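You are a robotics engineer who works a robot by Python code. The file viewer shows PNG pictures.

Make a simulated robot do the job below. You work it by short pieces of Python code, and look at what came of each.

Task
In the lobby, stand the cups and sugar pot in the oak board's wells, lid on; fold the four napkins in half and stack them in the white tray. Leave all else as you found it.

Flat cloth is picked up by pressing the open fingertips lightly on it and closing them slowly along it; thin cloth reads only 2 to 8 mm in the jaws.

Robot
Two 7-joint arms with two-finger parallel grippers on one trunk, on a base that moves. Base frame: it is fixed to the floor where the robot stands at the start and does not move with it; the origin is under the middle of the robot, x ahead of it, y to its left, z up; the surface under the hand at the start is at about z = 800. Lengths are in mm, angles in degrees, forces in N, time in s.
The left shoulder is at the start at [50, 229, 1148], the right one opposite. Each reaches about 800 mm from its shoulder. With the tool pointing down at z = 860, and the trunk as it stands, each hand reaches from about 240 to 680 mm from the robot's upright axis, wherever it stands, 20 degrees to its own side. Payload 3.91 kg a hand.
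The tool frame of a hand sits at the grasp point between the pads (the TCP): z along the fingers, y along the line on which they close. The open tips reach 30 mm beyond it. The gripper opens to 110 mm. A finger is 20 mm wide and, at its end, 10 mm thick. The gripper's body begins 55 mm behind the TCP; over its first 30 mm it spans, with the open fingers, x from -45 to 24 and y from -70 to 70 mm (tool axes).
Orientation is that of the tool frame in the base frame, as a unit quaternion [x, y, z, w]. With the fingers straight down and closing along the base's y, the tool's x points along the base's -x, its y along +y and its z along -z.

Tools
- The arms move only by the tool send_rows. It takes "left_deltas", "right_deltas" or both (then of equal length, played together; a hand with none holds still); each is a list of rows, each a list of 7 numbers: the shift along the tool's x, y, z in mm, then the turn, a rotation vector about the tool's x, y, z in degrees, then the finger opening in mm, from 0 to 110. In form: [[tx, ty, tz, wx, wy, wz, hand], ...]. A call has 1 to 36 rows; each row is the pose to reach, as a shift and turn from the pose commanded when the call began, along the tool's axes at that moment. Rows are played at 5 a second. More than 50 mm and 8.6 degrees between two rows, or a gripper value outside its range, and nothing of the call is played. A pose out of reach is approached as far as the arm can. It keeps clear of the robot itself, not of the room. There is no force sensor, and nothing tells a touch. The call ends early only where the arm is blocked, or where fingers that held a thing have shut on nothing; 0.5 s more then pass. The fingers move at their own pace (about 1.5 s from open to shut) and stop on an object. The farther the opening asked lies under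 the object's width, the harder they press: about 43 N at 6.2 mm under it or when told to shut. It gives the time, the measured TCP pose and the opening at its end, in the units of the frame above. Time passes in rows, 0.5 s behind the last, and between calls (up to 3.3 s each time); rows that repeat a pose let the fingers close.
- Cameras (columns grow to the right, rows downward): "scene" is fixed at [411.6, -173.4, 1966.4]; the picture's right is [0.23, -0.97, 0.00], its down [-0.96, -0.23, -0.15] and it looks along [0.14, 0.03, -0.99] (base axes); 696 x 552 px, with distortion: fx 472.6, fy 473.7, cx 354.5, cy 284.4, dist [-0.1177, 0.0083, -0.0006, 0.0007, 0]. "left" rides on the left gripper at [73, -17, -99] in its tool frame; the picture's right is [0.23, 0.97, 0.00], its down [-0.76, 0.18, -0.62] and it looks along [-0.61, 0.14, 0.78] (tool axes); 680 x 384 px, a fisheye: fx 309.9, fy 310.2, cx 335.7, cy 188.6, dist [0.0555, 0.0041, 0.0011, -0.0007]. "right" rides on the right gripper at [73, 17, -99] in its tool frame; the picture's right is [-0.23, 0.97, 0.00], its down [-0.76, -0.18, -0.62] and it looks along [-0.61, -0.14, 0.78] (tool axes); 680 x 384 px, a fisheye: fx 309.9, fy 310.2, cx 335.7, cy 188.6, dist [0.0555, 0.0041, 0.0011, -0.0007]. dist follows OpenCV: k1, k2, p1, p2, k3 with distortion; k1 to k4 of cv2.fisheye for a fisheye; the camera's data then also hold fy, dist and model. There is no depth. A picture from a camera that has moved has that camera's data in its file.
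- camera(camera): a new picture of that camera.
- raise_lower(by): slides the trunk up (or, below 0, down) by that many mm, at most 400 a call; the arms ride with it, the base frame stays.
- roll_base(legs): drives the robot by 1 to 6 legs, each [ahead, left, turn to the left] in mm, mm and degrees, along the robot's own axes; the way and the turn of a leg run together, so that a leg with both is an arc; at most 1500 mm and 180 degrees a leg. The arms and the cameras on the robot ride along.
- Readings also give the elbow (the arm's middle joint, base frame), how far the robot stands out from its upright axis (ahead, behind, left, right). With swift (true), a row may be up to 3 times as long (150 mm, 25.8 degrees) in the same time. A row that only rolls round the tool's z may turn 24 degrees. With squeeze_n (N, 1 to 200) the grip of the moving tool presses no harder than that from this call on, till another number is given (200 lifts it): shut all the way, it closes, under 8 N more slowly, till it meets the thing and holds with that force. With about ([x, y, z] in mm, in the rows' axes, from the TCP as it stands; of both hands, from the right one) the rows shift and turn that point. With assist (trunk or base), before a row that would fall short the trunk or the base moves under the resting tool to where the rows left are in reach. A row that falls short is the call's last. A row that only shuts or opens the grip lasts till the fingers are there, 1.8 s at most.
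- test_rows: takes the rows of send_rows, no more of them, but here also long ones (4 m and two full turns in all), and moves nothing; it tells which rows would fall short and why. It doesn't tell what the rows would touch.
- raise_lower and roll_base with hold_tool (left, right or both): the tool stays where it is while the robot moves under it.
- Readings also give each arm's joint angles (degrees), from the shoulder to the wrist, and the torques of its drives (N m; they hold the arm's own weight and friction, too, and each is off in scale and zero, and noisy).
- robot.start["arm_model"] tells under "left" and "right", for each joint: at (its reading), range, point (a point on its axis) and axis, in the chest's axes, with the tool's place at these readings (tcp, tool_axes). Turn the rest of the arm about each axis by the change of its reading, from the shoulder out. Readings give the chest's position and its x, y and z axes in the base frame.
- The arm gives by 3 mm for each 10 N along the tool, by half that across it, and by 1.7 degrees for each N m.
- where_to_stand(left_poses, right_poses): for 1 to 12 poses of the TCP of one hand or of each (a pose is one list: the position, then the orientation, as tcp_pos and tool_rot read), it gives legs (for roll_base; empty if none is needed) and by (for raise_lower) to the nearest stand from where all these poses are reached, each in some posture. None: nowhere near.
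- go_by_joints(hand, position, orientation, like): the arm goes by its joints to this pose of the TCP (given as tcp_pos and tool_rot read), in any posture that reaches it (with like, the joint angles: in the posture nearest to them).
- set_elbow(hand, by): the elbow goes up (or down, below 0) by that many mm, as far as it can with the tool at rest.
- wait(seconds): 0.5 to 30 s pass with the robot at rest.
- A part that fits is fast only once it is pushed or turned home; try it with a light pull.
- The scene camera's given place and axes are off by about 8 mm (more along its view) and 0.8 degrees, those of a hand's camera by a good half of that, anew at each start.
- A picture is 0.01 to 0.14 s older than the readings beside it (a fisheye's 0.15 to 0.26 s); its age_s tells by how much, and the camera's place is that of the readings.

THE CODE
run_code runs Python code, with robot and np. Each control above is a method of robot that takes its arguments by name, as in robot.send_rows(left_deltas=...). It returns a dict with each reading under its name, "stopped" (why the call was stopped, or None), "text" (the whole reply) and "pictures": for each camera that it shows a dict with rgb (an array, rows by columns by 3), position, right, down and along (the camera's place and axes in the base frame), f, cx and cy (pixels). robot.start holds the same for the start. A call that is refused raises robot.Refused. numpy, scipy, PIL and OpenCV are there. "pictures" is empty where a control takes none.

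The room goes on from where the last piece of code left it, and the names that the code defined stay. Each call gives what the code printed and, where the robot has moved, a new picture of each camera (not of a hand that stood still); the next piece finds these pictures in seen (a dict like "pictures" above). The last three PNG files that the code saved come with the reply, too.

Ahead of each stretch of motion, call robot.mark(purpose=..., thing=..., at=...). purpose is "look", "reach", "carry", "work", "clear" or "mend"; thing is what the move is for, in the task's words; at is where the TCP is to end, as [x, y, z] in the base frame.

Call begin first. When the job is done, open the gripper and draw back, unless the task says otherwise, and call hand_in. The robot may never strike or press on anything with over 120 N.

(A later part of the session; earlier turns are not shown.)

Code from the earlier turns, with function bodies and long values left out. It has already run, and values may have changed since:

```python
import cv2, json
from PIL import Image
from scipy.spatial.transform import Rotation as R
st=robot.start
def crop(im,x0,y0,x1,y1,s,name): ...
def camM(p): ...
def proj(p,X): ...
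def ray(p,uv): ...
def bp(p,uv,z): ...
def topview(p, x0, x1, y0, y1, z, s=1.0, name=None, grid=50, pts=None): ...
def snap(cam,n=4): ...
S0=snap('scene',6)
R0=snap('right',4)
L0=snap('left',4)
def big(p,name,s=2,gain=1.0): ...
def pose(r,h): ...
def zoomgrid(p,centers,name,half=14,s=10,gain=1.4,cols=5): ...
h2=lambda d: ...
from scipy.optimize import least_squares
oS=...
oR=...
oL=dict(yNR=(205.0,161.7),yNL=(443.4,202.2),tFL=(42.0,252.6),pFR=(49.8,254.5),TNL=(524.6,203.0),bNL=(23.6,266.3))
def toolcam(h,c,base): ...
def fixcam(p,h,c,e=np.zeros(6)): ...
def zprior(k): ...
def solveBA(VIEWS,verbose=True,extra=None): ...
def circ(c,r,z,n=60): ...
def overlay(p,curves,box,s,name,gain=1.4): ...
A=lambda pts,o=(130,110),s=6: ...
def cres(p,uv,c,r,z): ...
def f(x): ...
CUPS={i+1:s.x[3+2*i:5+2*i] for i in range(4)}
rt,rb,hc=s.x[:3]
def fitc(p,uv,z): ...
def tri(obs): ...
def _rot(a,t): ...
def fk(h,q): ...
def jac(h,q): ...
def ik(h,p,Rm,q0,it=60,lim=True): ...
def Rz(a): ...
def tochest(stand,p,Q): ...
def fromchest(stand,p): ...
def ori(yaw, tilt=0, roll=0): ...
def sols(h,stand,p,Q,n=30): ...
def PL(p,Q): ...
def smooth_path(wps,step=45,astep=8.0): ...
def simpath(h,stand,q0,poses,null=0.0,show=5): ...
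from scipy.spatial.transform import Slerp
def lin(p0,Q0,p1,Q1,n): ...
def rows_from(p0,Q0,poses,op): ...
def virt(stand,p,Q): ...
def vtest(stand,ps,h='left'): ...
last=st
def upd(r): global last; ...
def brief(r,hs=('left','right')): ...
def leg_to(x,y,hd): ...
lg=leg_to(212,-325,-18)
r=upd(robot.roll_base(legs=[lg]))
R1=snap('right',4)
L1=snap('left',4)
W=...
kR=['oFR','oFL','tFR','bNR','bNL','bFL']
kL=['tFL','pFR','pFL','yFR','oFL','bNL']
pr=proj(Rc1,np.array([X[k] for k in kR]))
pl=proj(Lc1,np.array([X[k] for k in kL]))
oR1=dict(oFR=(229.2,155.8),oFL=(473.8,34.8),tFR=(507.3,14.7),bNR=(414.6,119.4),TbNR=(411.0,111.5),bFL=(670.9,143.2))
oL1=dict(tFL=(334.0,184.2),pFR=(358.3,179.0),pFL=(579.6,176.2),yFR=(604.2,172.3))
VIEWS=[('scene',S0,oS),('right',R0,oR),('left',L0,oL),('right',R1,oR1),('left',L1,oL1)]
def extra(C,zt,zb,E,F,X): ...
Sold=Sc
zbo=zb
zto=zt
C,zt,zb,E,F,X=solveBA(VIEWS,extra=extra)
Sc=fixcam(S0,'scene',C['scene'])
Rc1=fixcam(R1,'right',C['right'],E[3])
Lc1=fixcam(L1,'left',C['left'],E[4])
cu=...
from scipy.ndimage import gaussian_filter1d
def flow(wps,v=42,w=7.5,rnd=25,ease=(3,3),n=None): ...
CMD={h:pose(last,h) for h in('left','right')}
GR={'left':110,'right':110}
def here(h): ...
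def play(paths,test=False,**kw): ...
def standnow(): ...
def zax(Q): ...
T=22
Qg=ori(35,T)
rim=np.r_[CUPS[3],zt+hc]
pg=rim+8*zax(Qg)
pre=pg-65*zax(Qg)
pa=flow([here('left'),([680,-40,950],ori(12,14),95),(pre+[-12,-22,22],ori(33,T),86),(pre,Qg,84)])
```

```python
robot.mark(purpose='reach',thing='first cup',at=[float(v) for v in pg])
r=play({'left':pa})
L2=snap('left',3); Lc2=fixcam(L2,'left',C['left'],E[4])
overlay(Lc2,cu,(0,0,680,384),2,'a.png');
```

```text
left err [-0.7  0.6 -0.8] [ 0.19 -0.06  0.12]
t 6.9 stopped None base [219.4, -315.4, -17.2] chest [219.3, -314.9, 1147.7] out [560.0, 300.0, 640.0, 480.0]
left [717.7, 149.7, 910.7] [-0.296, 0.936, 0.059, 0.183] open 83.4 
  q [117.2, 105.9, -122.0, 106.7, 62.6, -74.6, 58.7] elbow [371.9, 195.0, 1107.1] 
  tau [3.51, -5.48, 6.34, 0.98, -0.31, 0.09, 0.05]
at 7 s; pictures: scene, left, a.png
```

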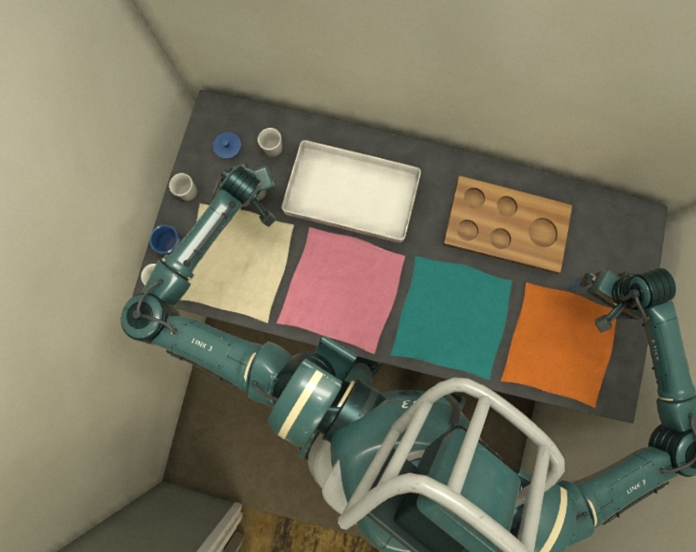

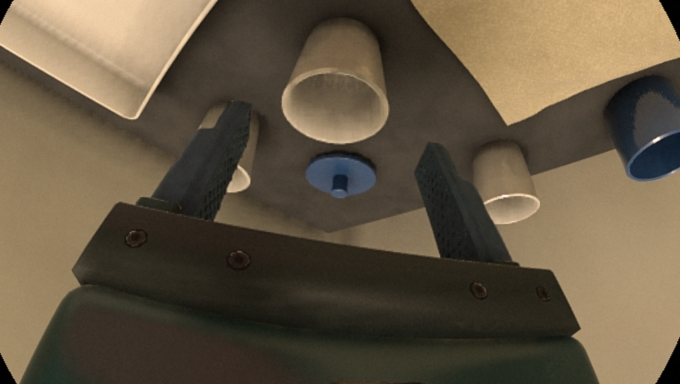

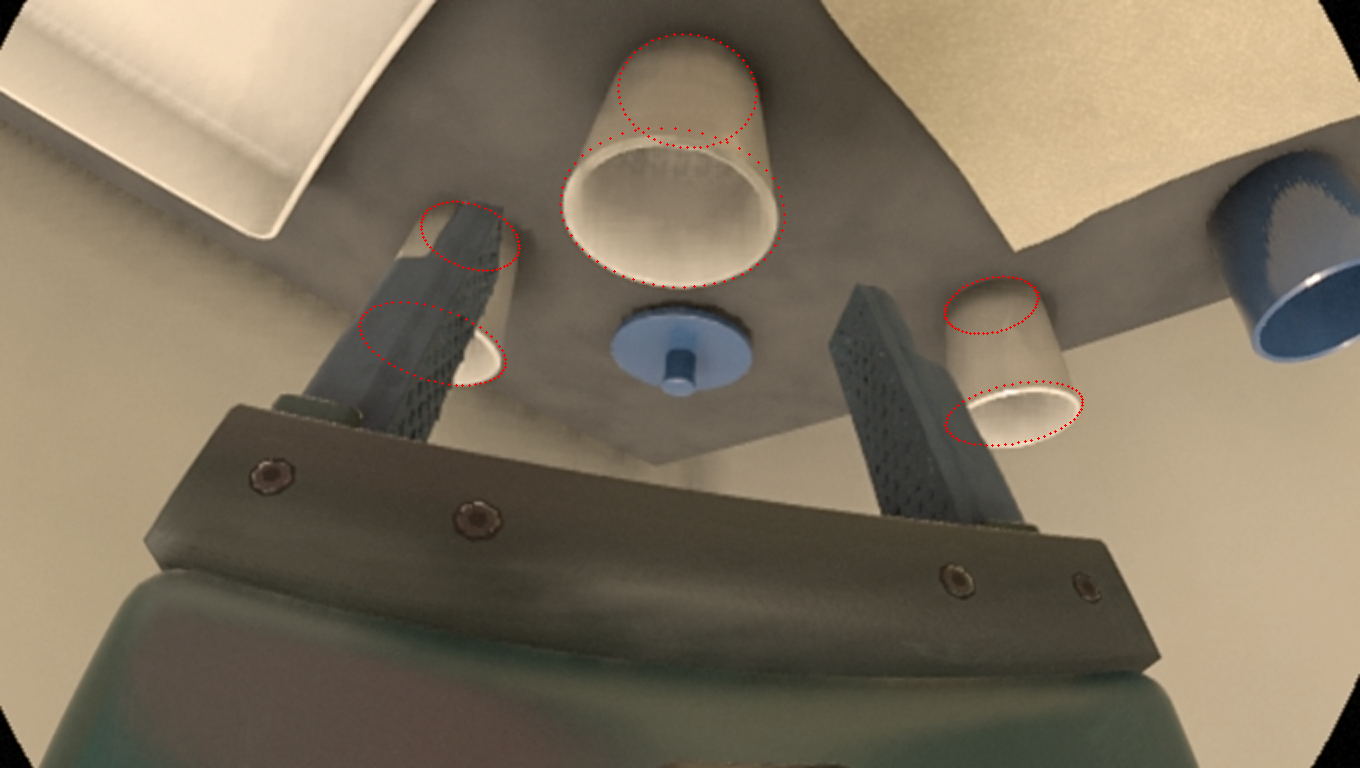

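```python
from scipy.ndimage import map_coordinates, gaussian_filter
def edges(p,curve,rad=4,sign=0,thr=2.0,chan=None,closed_c=None):
    """subpixel edge points near a projected curve; normal points away from closed_c (pixel) ; sign -1: darker outward"""
    g=p['rgb'].astype(float); g=g.mean(2) if chan is None else g@np.array(chan,float)
    g=gaussian_filter(g,0.6)
    uv=proj(p,curve); t=np.gradient(uv,axis=0); n=np.c_[t[:,1],-t[:,0]]; n/=np.linalg.norm(n,axis=1,keepdims=True)
    c=uv.mean(0) if closed_c is None else closed_c
    if np.sum((uv-c)*n)<0: n=-n
    s=np.arange(-rad,rad+.01,.2); out=[]
    for a,b in zip(uv,n):
        q=a+s[:,None]*b
        if q.min()<1 or q[:,0].max()>g.shape[1]-2 or q[:,1].max()>g.shape[0]-2: continue
        v=map_coordinates(g,[q[:,1],q[:,0]],order=1); d=gaussian_filter1d(v,2.5,order=1)/.2
        d=np.abs(d) if sign==0 else d*sign
        k=np.argmax(d)
        if 0<k<len(s)-1 and d[k]>thr: out.append(q[k])
    return np.array(out).reshape(-1,2)
def arc(c,r,z,a0,a1,n=25):
    a=np.radians(np.linspace(a0,a1,n)); return np.c_[c[0]+r*np.cos(a),c[1]+r*np.sin(a),np.full(n,z)]
def mark(im,uv,box,s,col=(0,255,0)):
    for q in (np.array(uv).reshape(-1,2)-box[:2]+0.5)*s: cv2.circle(im,(int(q[0]),int(q[1])),2,col,-1)
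    return im
e_rim=edges(Lc2,circ(CUPS[3],29.7,zt+hc+1),4,-1); e_b=edges(Lc2,arc(CUPS[3],rb,zt,150,280),4,-1,closed_c=proj(Lc2,np.r_[CUPS[3],zt]))
def f(x):
    return np.r_[cres(Lc2,e_rim,x[:2],x[2],zt+x[4]),cres(Lc2,e_b,x[:2],x[3],zt),(x[:2]-CUPS[3])/1.0,(x[2]-29.8)/.3]
s=least_squares(f,[*CUPS[3],30,23,59],loss='soft_l1',f_scale=.4); print(s.x,np.std(s.fun))
box=(260,0,420,210); im=overlay(Lc2,[circ(s.x[:2],s.x[2],zt+s.x[4]),circ(s.x[:2],s.x[3],zt)],box,6,None); mark(im,np.r_[e_rim,e_b],box,6); Image.fromarray(im).save('a.png')
POT=bp(Sc,proj(Sold,[551,335,zto+60]),zt+60)[:2]; LID=bp(Sc,proj(Sold,[838.7,275.2,zto+10]),zt+10)[:2]
overlay(Lc2,[circ(POT,35.5,zt+60),circ(POT,33,zt)],(580,60,680,200),7,'b.png',gain=1.8)
overlay(Lc2,[circ(LID,37,zt+10),circ(LID,7,zt+28,20)],(295,140,385,210),10,'c.png',gain=1.8);
```

```text
[736.77 161.55  29.51  23.32  59.2 ] 0.4344020752833746
at 7 s; pictures: a.png, b.png, c.png
```

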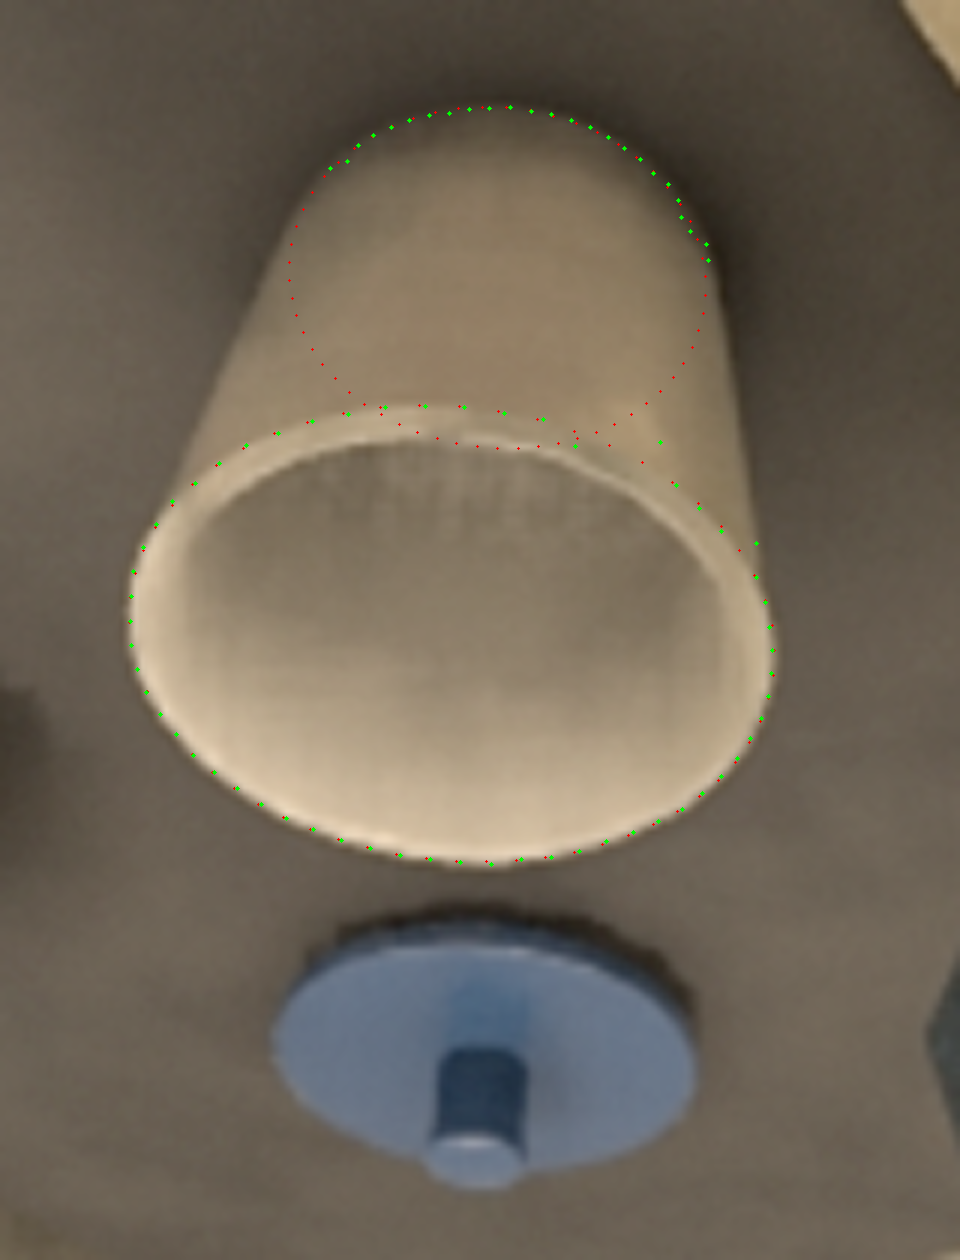

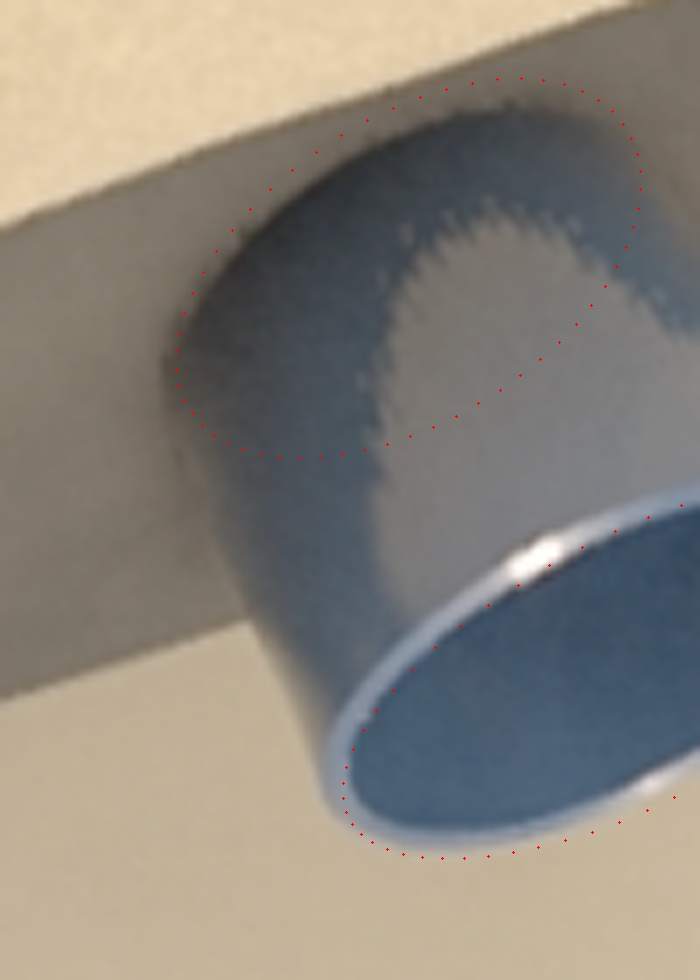

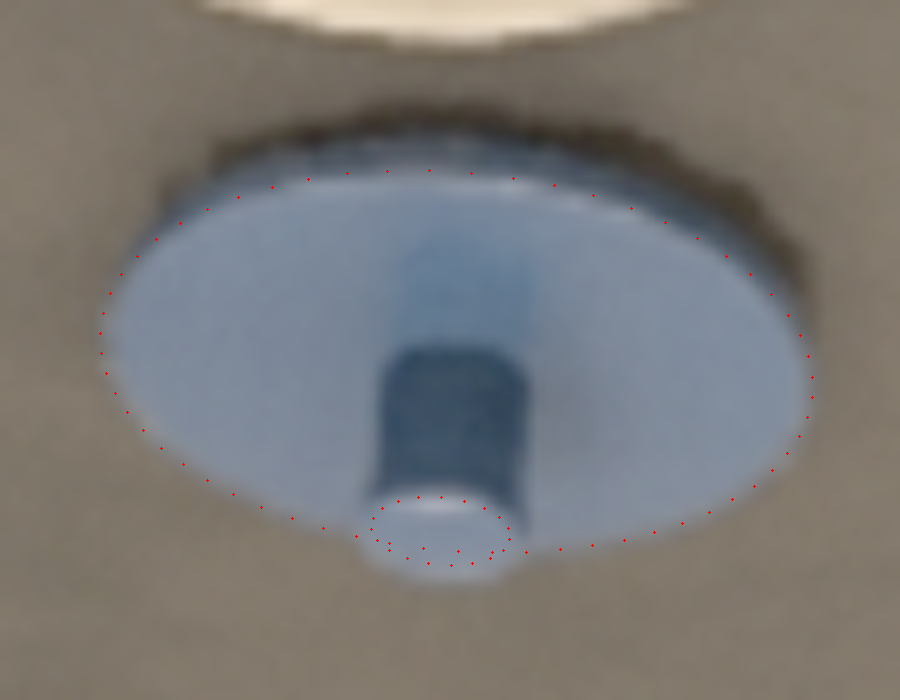

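```python
rt,rb,hc=29.5,23.3,59.3
EL=E[4].copy(); ER=E[3].copy()
def told(h,p):  # command that puts the true TCP at p
    e=(EL if h=='left' else ER)[:3]; return np.array(p,float)-e-(pose(last,h)[0]-CMD[h][0])
def grip(h,op,n=1): return ([CMD[h]]*n,[op]*n)
def cat(*ps): return (sum([list(p[0]) for p in ps],[]),np.concatenate([p[1] for p in ps]))
def shut(pa,op=0): return cat(pa,([pa[0][-1]],[op]))
CUPS[3]=s.x[:2].copy()
pg=told('left',np.r_[CUPS[3],zt+hc]+8*zax(Qg))
r=play({'left':shut(flow([here('left'),(pg,Qg,GR['left'])],v=24,ease=(1,2)))},squeeze_n=15)
L3=snap('left',3); Lc3=fixcam(L3,'left',C['left'],EL)
overlay(Lc3,[circ(CUPS[3],rt,zt+hc),circ(CUPS[3],rb,zt)],(200,60,480,300),4,'a.png');
```

```text
left err [-0.8  1.  -1.1] [0.16 0.04 0.13]
t 10.5 stopped None base [219.4, -315.4, -17.2] chest [219.3, -314.8, 1147.8] out [560.0, 300.0, 650.0, 480.0]
left [737.6, 161.2, 848.6] [-0.296, 0.936, 0.059, 0.182] open 56.4 
  q [104.1, 97.6, -124.8, 97.4, 64.3, -58.0, 63.1] elbow [407.0, 191.1, 1130.9] 
  tau [4.86, -2.74, 5.56, 0.51, -0.34, 0.11, -0.01]
at 11 s; pictures: scene, left, a.png
```

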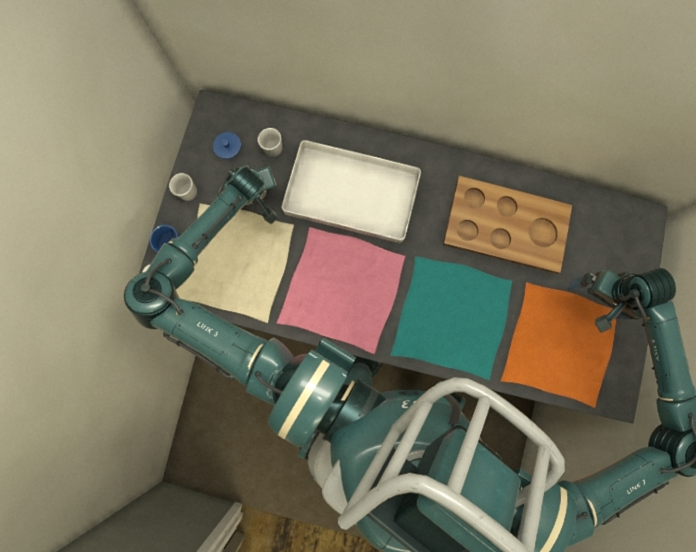

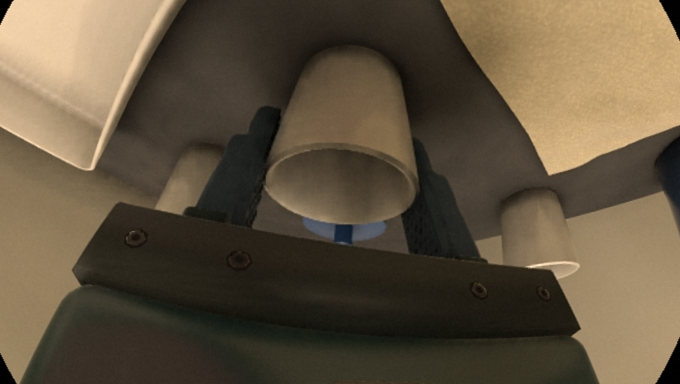

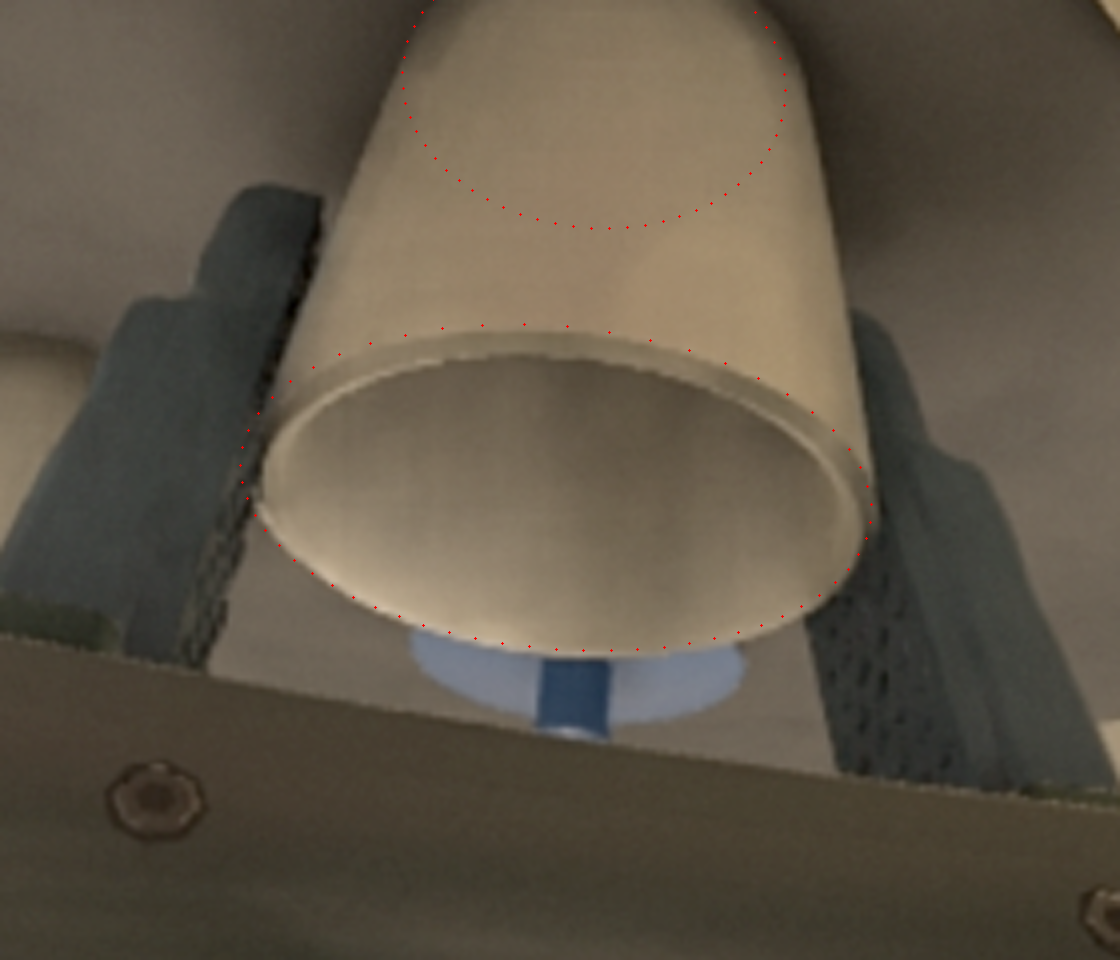

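```python
def carry(h,goal,Qd,zc,via=None,v=44,up=(0,0)):
    p0,Q0,g=here(h); goal=np.array(goal,float)
    a=np.r_[p0[:2]+up,zc]; b=np.r_[goal[:2],zc]
    sl=Slerp([0,1],R.concatenate([Q0,Qd])); w=[(p0,Q0,g),(a,Q0,g)]
    if via is not None:
        for f_,xy in via: w.append((np.r_[xy,zc],sl(f_),g))
    w+=[(b,Qd,g),(goal,Qd,g)]
    return flow(w,v=v,rnd=22)
def show(pa): print(len(pa[0]),[np.round(p).astype(int).tolist() for p,Q in pa[0]])
Qd=ori(-33,T)
hov=told('left',np.r_[W[2],zb+13+hc]+8*zax(Qd))
pa=carry('left',hov,Qd,940,via=[(0.5,(830,-150))]); show(pa)
robot.mark(purpose='carry',thing='first cup',at=[float(v) for v in hov-[0,0,25]])
r=play({'left':pa})
L4=snap('left',3); R4=snap('right',3); Lc4=fixcam(L4,'left',C['left'],EL); Rc4=fixcam(R4,'right',C['right'],ER)
wells=lambda:[circ(W[i],27.2 if i<5 else 38.2,zb) for i in W]
cu=[circ(W[2],rt,zb+13+hc),circ(W[2],rb,zb+13)]
overlay(Lc4,wells()+cu,(100,0,600,260),3,'a.png'); overlay(Rc4,wells()+cu,(480,20,680,260),5,'b.png');
```

```text
22 [[738, 160, 860], [738, 160, 881], [739, 159, 911], [743, 143, 937], [754, 106, 940], [766, 66, 940], [778, 26, 940], [790, -14, 940], [802, -54, 940], [814, -94, 940], [825, -135, 940], [832, -176, 940], [835, -217, 940], [839, -259, 940], [842, -301, 940], [845, -343, 940], [849, -384, 940], [852, -426, 940], [855, -460, 933], [856, -470, 910], [856, -471, 890], [856, -471, 880]]
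left err [-110.7  607.    56.6] [-0.05 -0.07 65.39]
t 11.7 stopped stopped in row 5 (left hand): the held thing left the tool; the commanded pose is now the measured one base [219.4, -315.5, -17.2] chest [219.4, -315.1, 1147.8] out [560.0, 300.0, 620.0, 480.0]
left [745.0, 136.3, 936.6] [-0.274, 0.943, 0.053, 0.184] open 47.7 
  q [107.4, 99.5, -111.2, 103.6, 67.8, -74.1, 57.5] elbow [399.0, 191.8, 1131.0] 
  tau [4.21, -3.69, 6.17, 0.34, -0.19, 0.06, -0.01]
at 12 s; pictures: scene, left, a.png, b.png
```

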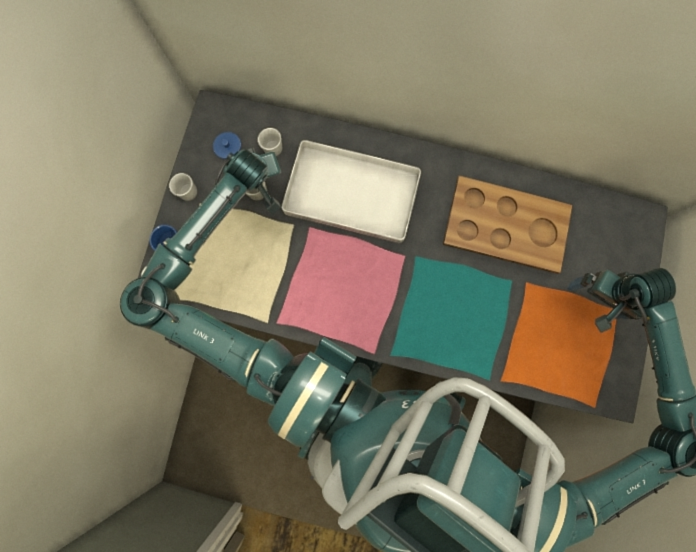

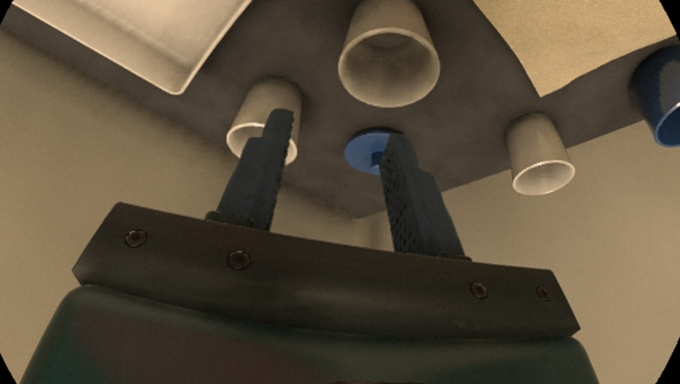

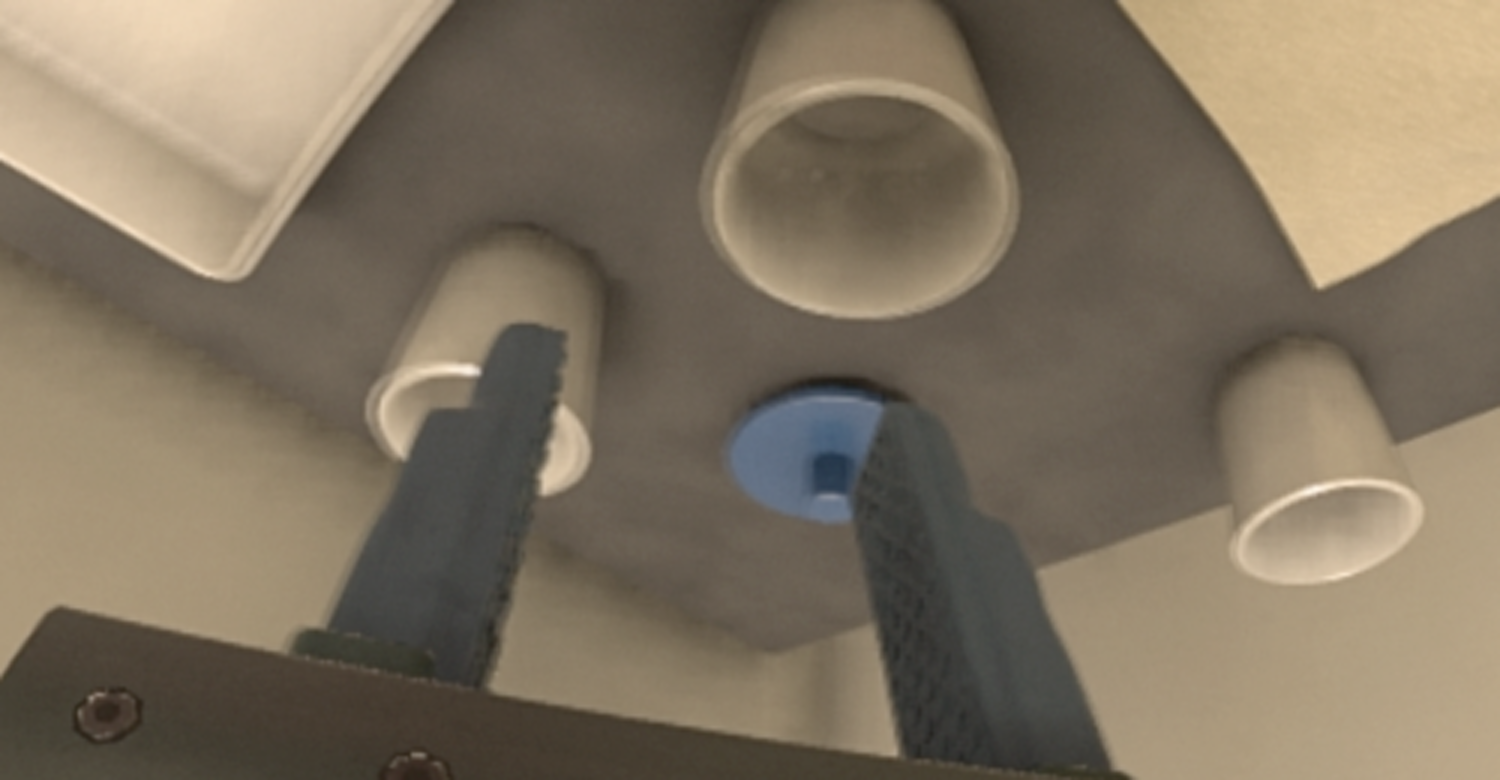

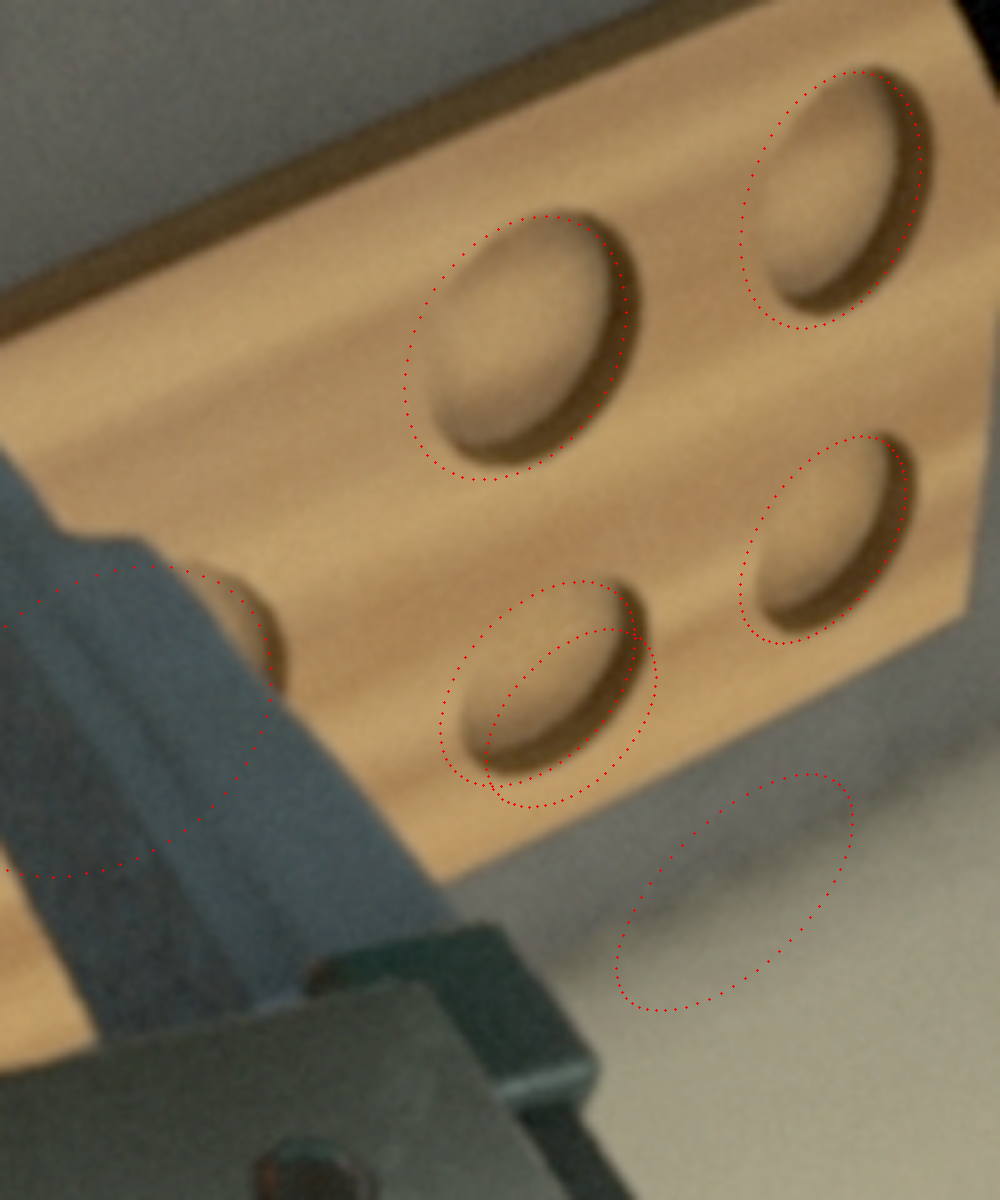

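```python
print(r['text'])
print(pa[1])
L4=snap('left',3); Lc4=fixcam(L4,'left',C['left'],EL)
def fitcup(p,c0,z0,rt=29.5,h=59.3,rad=6,it=2):
    c=np.array(c0,float)
    for k in range(it):
        e=edges(p,circ(c,rt,z0+h),rad if k==0 else 3,-1)
        s=least_squares(lambda x:np.r_[cres(p,e,x[:2],rt,x[2])],[*c,z0+h],loss='soft_l1',f_scale=.3); c=s.x[:2]
    return s.x,np.median(abs(s.fun))
print(fitcup(Lc4,CUPS[3],zt),CUPS[3])
print(fitcup(Lc4,CUPS[2],zt),CUPS[2])
overlay(Lc4,[circ(CUPS[i],rt,zt+hc) for i in(2,3,4)]+[circ(CUPS[3],rb,zt)],(200,0,600,230),3,'a.png')
overlay(L3,[],(220,90,460,260),6,'b.png',gain=2.2);
```

```text
time_s: 11.7
left_tcp_pos: [745.0, 136.3, 936.6]
left_tool_rot: [-0.274, 0.943, 0.053, 0.184]
left_opening: 47.7
left_joint angles: [107.4, 99.5, -111.2, 103.6, 67.8, -74.1, 57.5]
left_joint torques: [4.21, -3.69, 6.17, 0.34, -0.19, 0.06, -0.01]
left_elbow: [399.0, 191.8, 1131.0]
right_tcp_pos: [648.1, -668.4, 967.2]
right_tool_rot: [0.149, 0.989, 0.002, 0.002]
right_opening: 110.1
right_joint angles: [82.7, 40.5, -77.7, 88.7, -95.7, 97.0, -133.0]
right_joint torques: [13.27, 0.92, 6.86, 0.65, 0.03, 0.02, 0.05]
right_elbow: [379.1, -800.0, 1120.9]
left joints allow a turn about the tool's z of: [230.0, -110.0]
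trunk travel left (down, up): [-368.0, 135.0]
robot x, y, heading: [219.4, -315.5, -17.2]
stands out: [560.0, 300.0, 620.0, 480.0]
chest position: [219.4, -315.1, 1147.8]
chest axes: [[0.9546, -0.2979, -0.0002], [0.2979, 0.9546, 0.0002], [0.0001, -0.0002, 1.0]]
stopped in row 5 (left hand): the held thing left the tool; the commanded pose is now the measured one
[0. 0. 0. 0. 0. 0. 0. 0. 0. 0. 0. 0. 0. 0. 0. 0. 0. 0. 0. 0. 0. 0.]
(array([737.61, 161.47, 858.3 ]), np.float64(0.08316905531572871)) [736.77 161.55]
(array([692.9 , 334.83, 861.09]), np.float64(0.2830787694880943)) [692.99 335.81]
at 14 s; pictures: a.png, b.png
```

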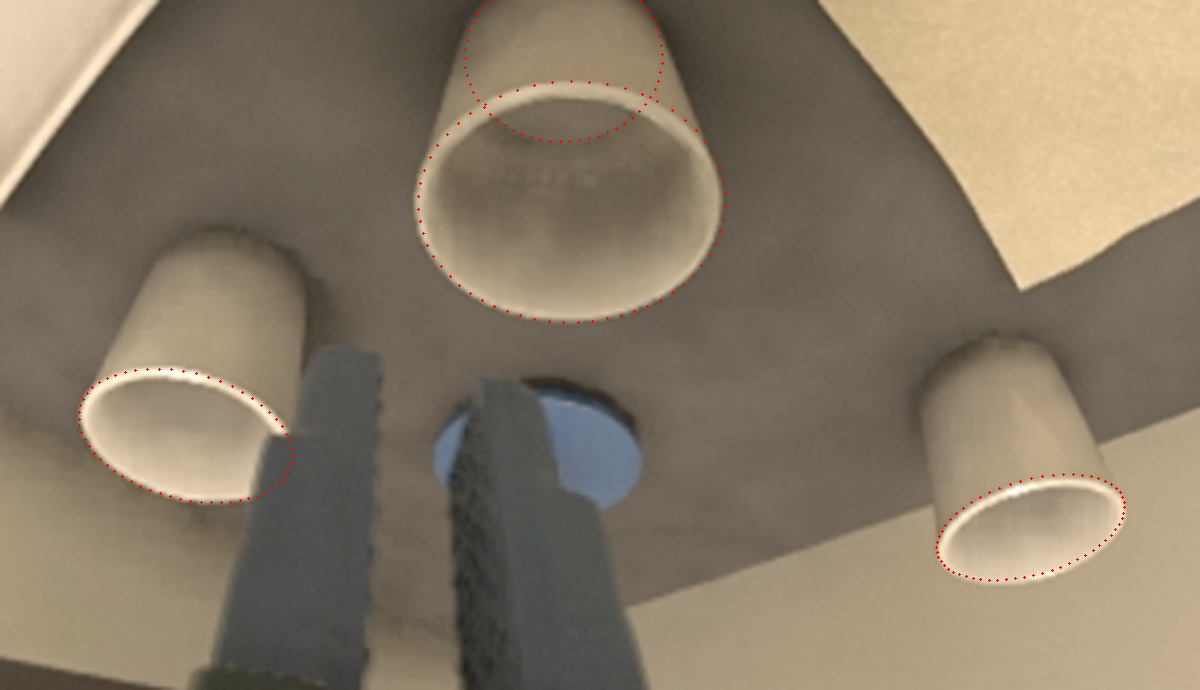

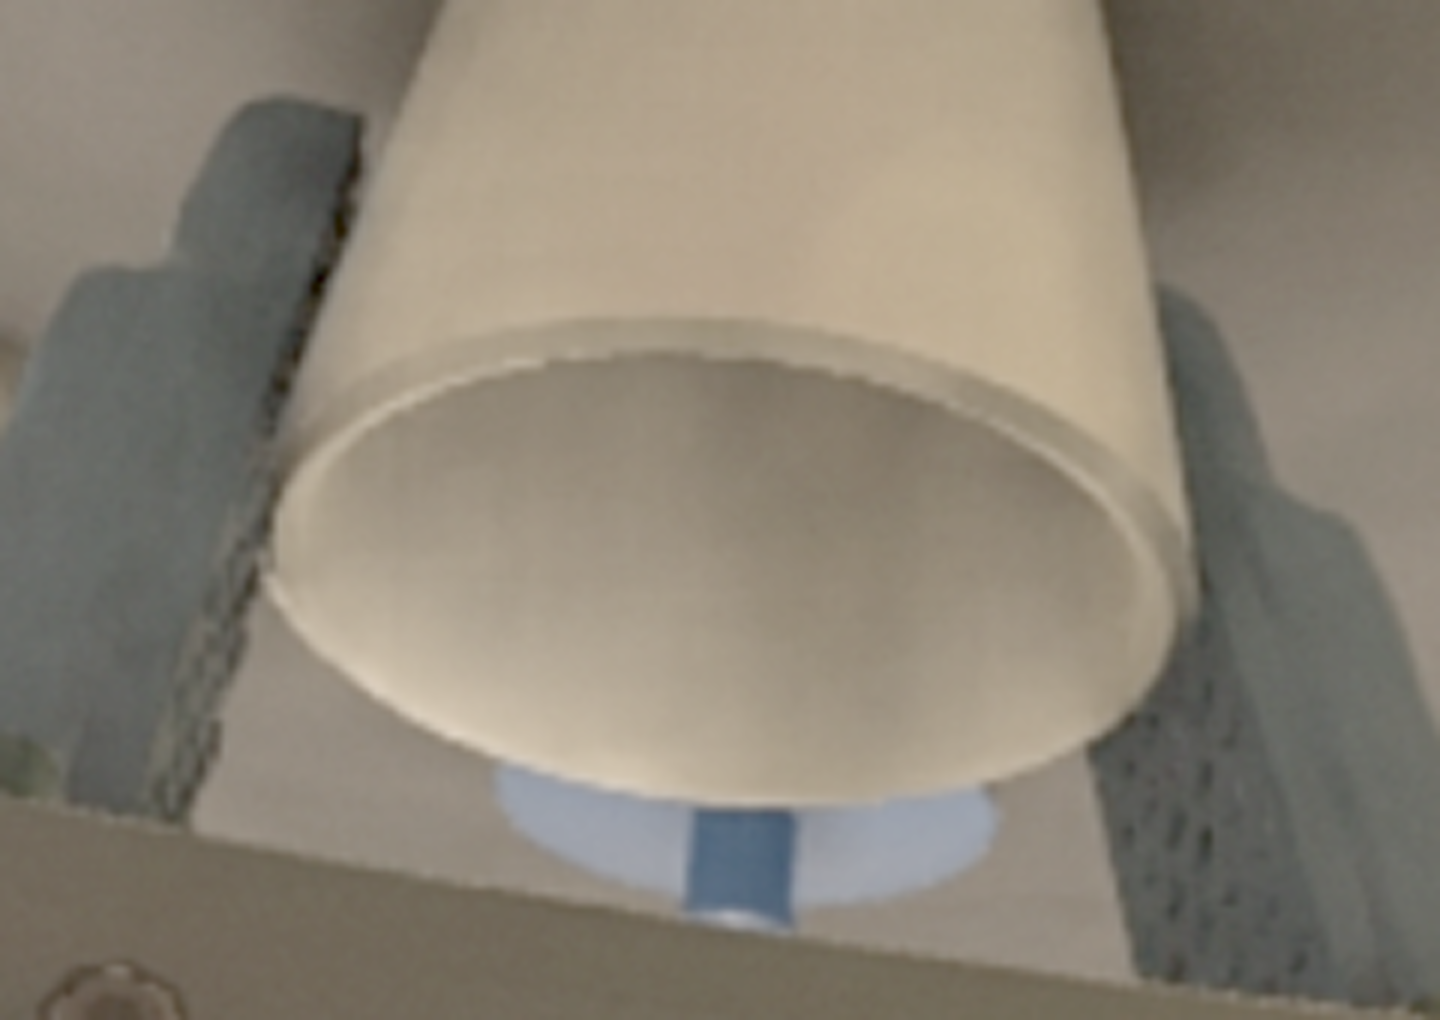

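```python
o=robot.camera(camera='left'); print({k:v for k,v in o.items() if k!='pictures'}, o['pictures']['left']['age_s'])
L5=o['pictures']['left']
def fing(op,zs=(-55,30)):
    out=[]
    for sy in(-1,1):
        y=sy*(op/2+1.0)
        for x in(9.6,-9.6): out.append(np.linspace([x,y,zs[0]],[x,y,zs[1]],30))
        out.append(np.linspace([9.6,y,29.6],[-9.6,y,29.6],8))
    return out
overlay(toolcam('left',C['left'],L3),fing(56.4),(220,90,460,260),5,'a.png',gain=2.2)
overlay(toolcam('left',C['left'],L5),fing(22),(220,90,460,260),5,'b.png',gain=2.2);
```

```text
{'stopped': None, 'text': 'taken', 'taken': ''} 0.186
at 15 s; pictures: a.png, b.png
```

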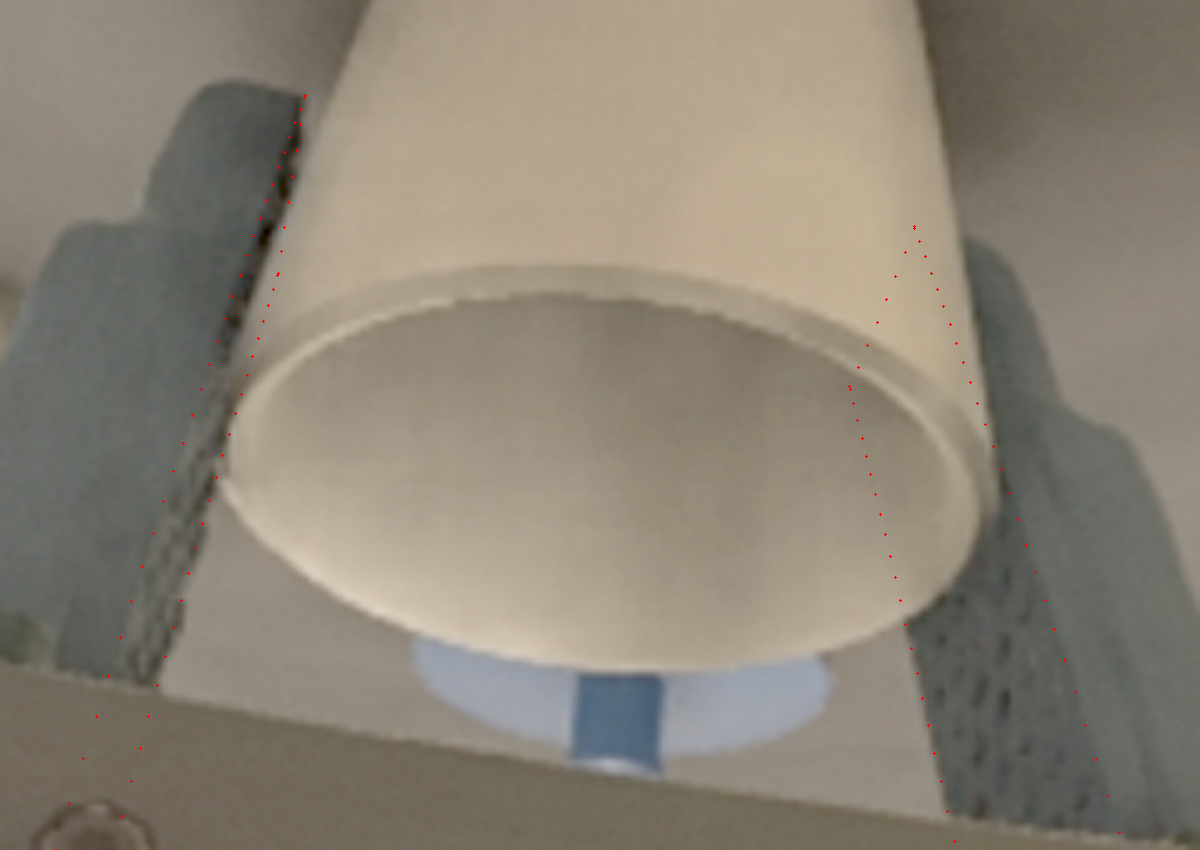

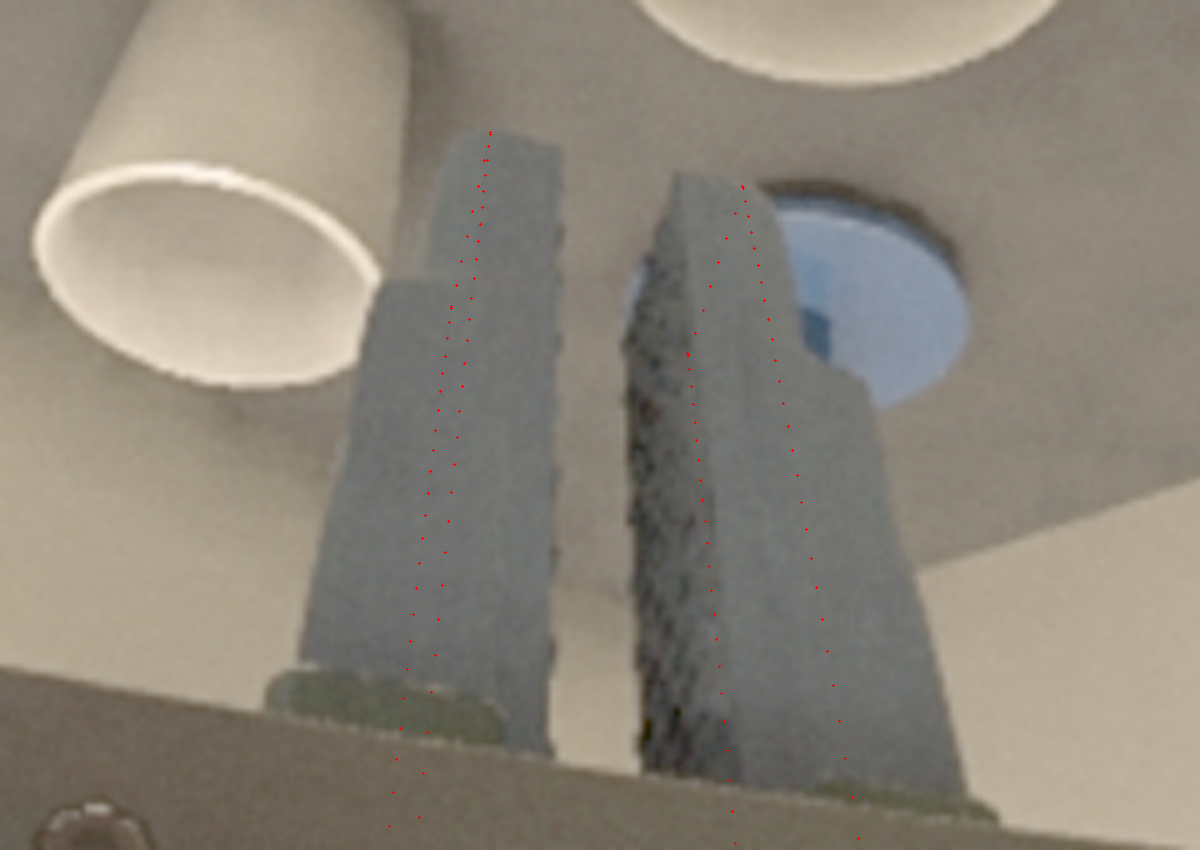

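```python
CUPS[3]=np.array([737.2,161.5])
CMD['left']=pose(last,'left')
rimc=np.r_[CUPS[3],zt+hc]
pre=told('left',rimc-45*zax(Qg))
robot.mark(purpose='mend',thing='first cup',at=[float(v) for v in rimc])
GR['left']=76
r=play({'left':flow([here('left'),(pre,Qg,76)],v=14,ease=(1,1))},squeeze_n=30)
L5=snap('left',2); Lc5=fixcam(L5,'left',C['left'],EL)
print(fitcup(Lc5,CUPS[3],zt))
```

```text
left err [-0.4  1.  -0.1] [ 0.07 -0.2  -0.28]
t 16.6 stopped None base [219.4, -315.4, -17.2] chest [219.2, -314.8, 1147.8] out [560.0, 300.0, 640.0, 480.0]
left [721.4, 150.4, 897.9] [-0.293, 0.937, 0.057, 0.184] open 76.2 
  q [103.4, 103.1, -114.2, 105.4, 64.6, -68.2, 60.8] elbow [379.0, 196.0, 1128.1] 
  tau [3.73, -2.18, 6.62, 0.3, -0.29, 0.18, -0.05]
(array([737.9 , 162.68, 858.64]), np.float64(0.12608229224827916))
at 17 s; pictures: scene, left
```

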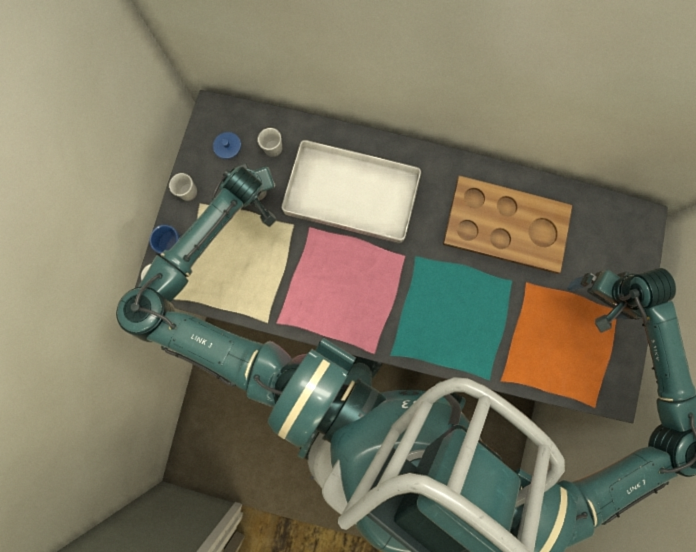

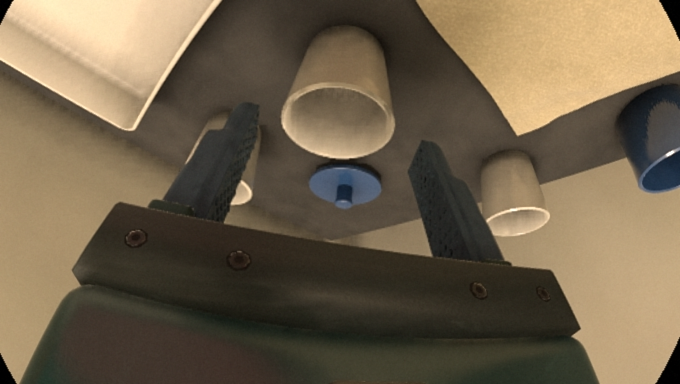

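```python
CUPS[3]=np.array([737.9,162.6])
pg=told('left',np.r_[CUPS[3],zt+hc]+4*zax(Qg))
pa=shut(flow([here('left'),(pg,Qg,GR['left'])],v=24,ease=(1,2))); print(len(pa[0]))
r=play({'left':pa},squeeze_n=30); print(r['text'][-300:])
L3=snap('left',2); Lc3=fixcam(L3,'left',C['left'],EL)
overlay(toolcam('left',C['left'],L3),fing(r['left_opening']),(220,90,460,260),5,'a.png',gain=2.2);
```

```text
5
left err [-0.4  1.5  0.1] [-0.04 -0.14  0.19]
t 18.7 stopped None base [219.4, -315.4, -17.2] chest [219.2, -314.9, 1147.8] out [560.0, 300.0, 650.0, 480.0]
left [737.6, 161.5, 852.8] [-0.297, 0.936, 0.057, 0.183] open 55.8 
  q [99.3, 97.6, -119.9, 97.8, 64.8, -57.9, 63.1] elbow [406.9, 191.0, 1133.9] 
  tau [4.33, -2.34, 5.66, 0.04, -0.23, 0.04, 0.02]
 allow a turn about the tool's z of: [230.0, -110.0]
trunk travel left (down, up): [-368.0, 135.0]
robot x, y, heading: [219.4, -315.4, -17.2]
stands out: [560.0, 300.0, 650.0, 480.0]
chest position: [219.2, -314.9, 1147.8]
chest axes: [[0.9546, -0.2978, 0.0], [0.2978, 0.9546, 0.0], [0.0, 0.0, 1.0]]
at 19 s; pictures: scene, left, a.png
```

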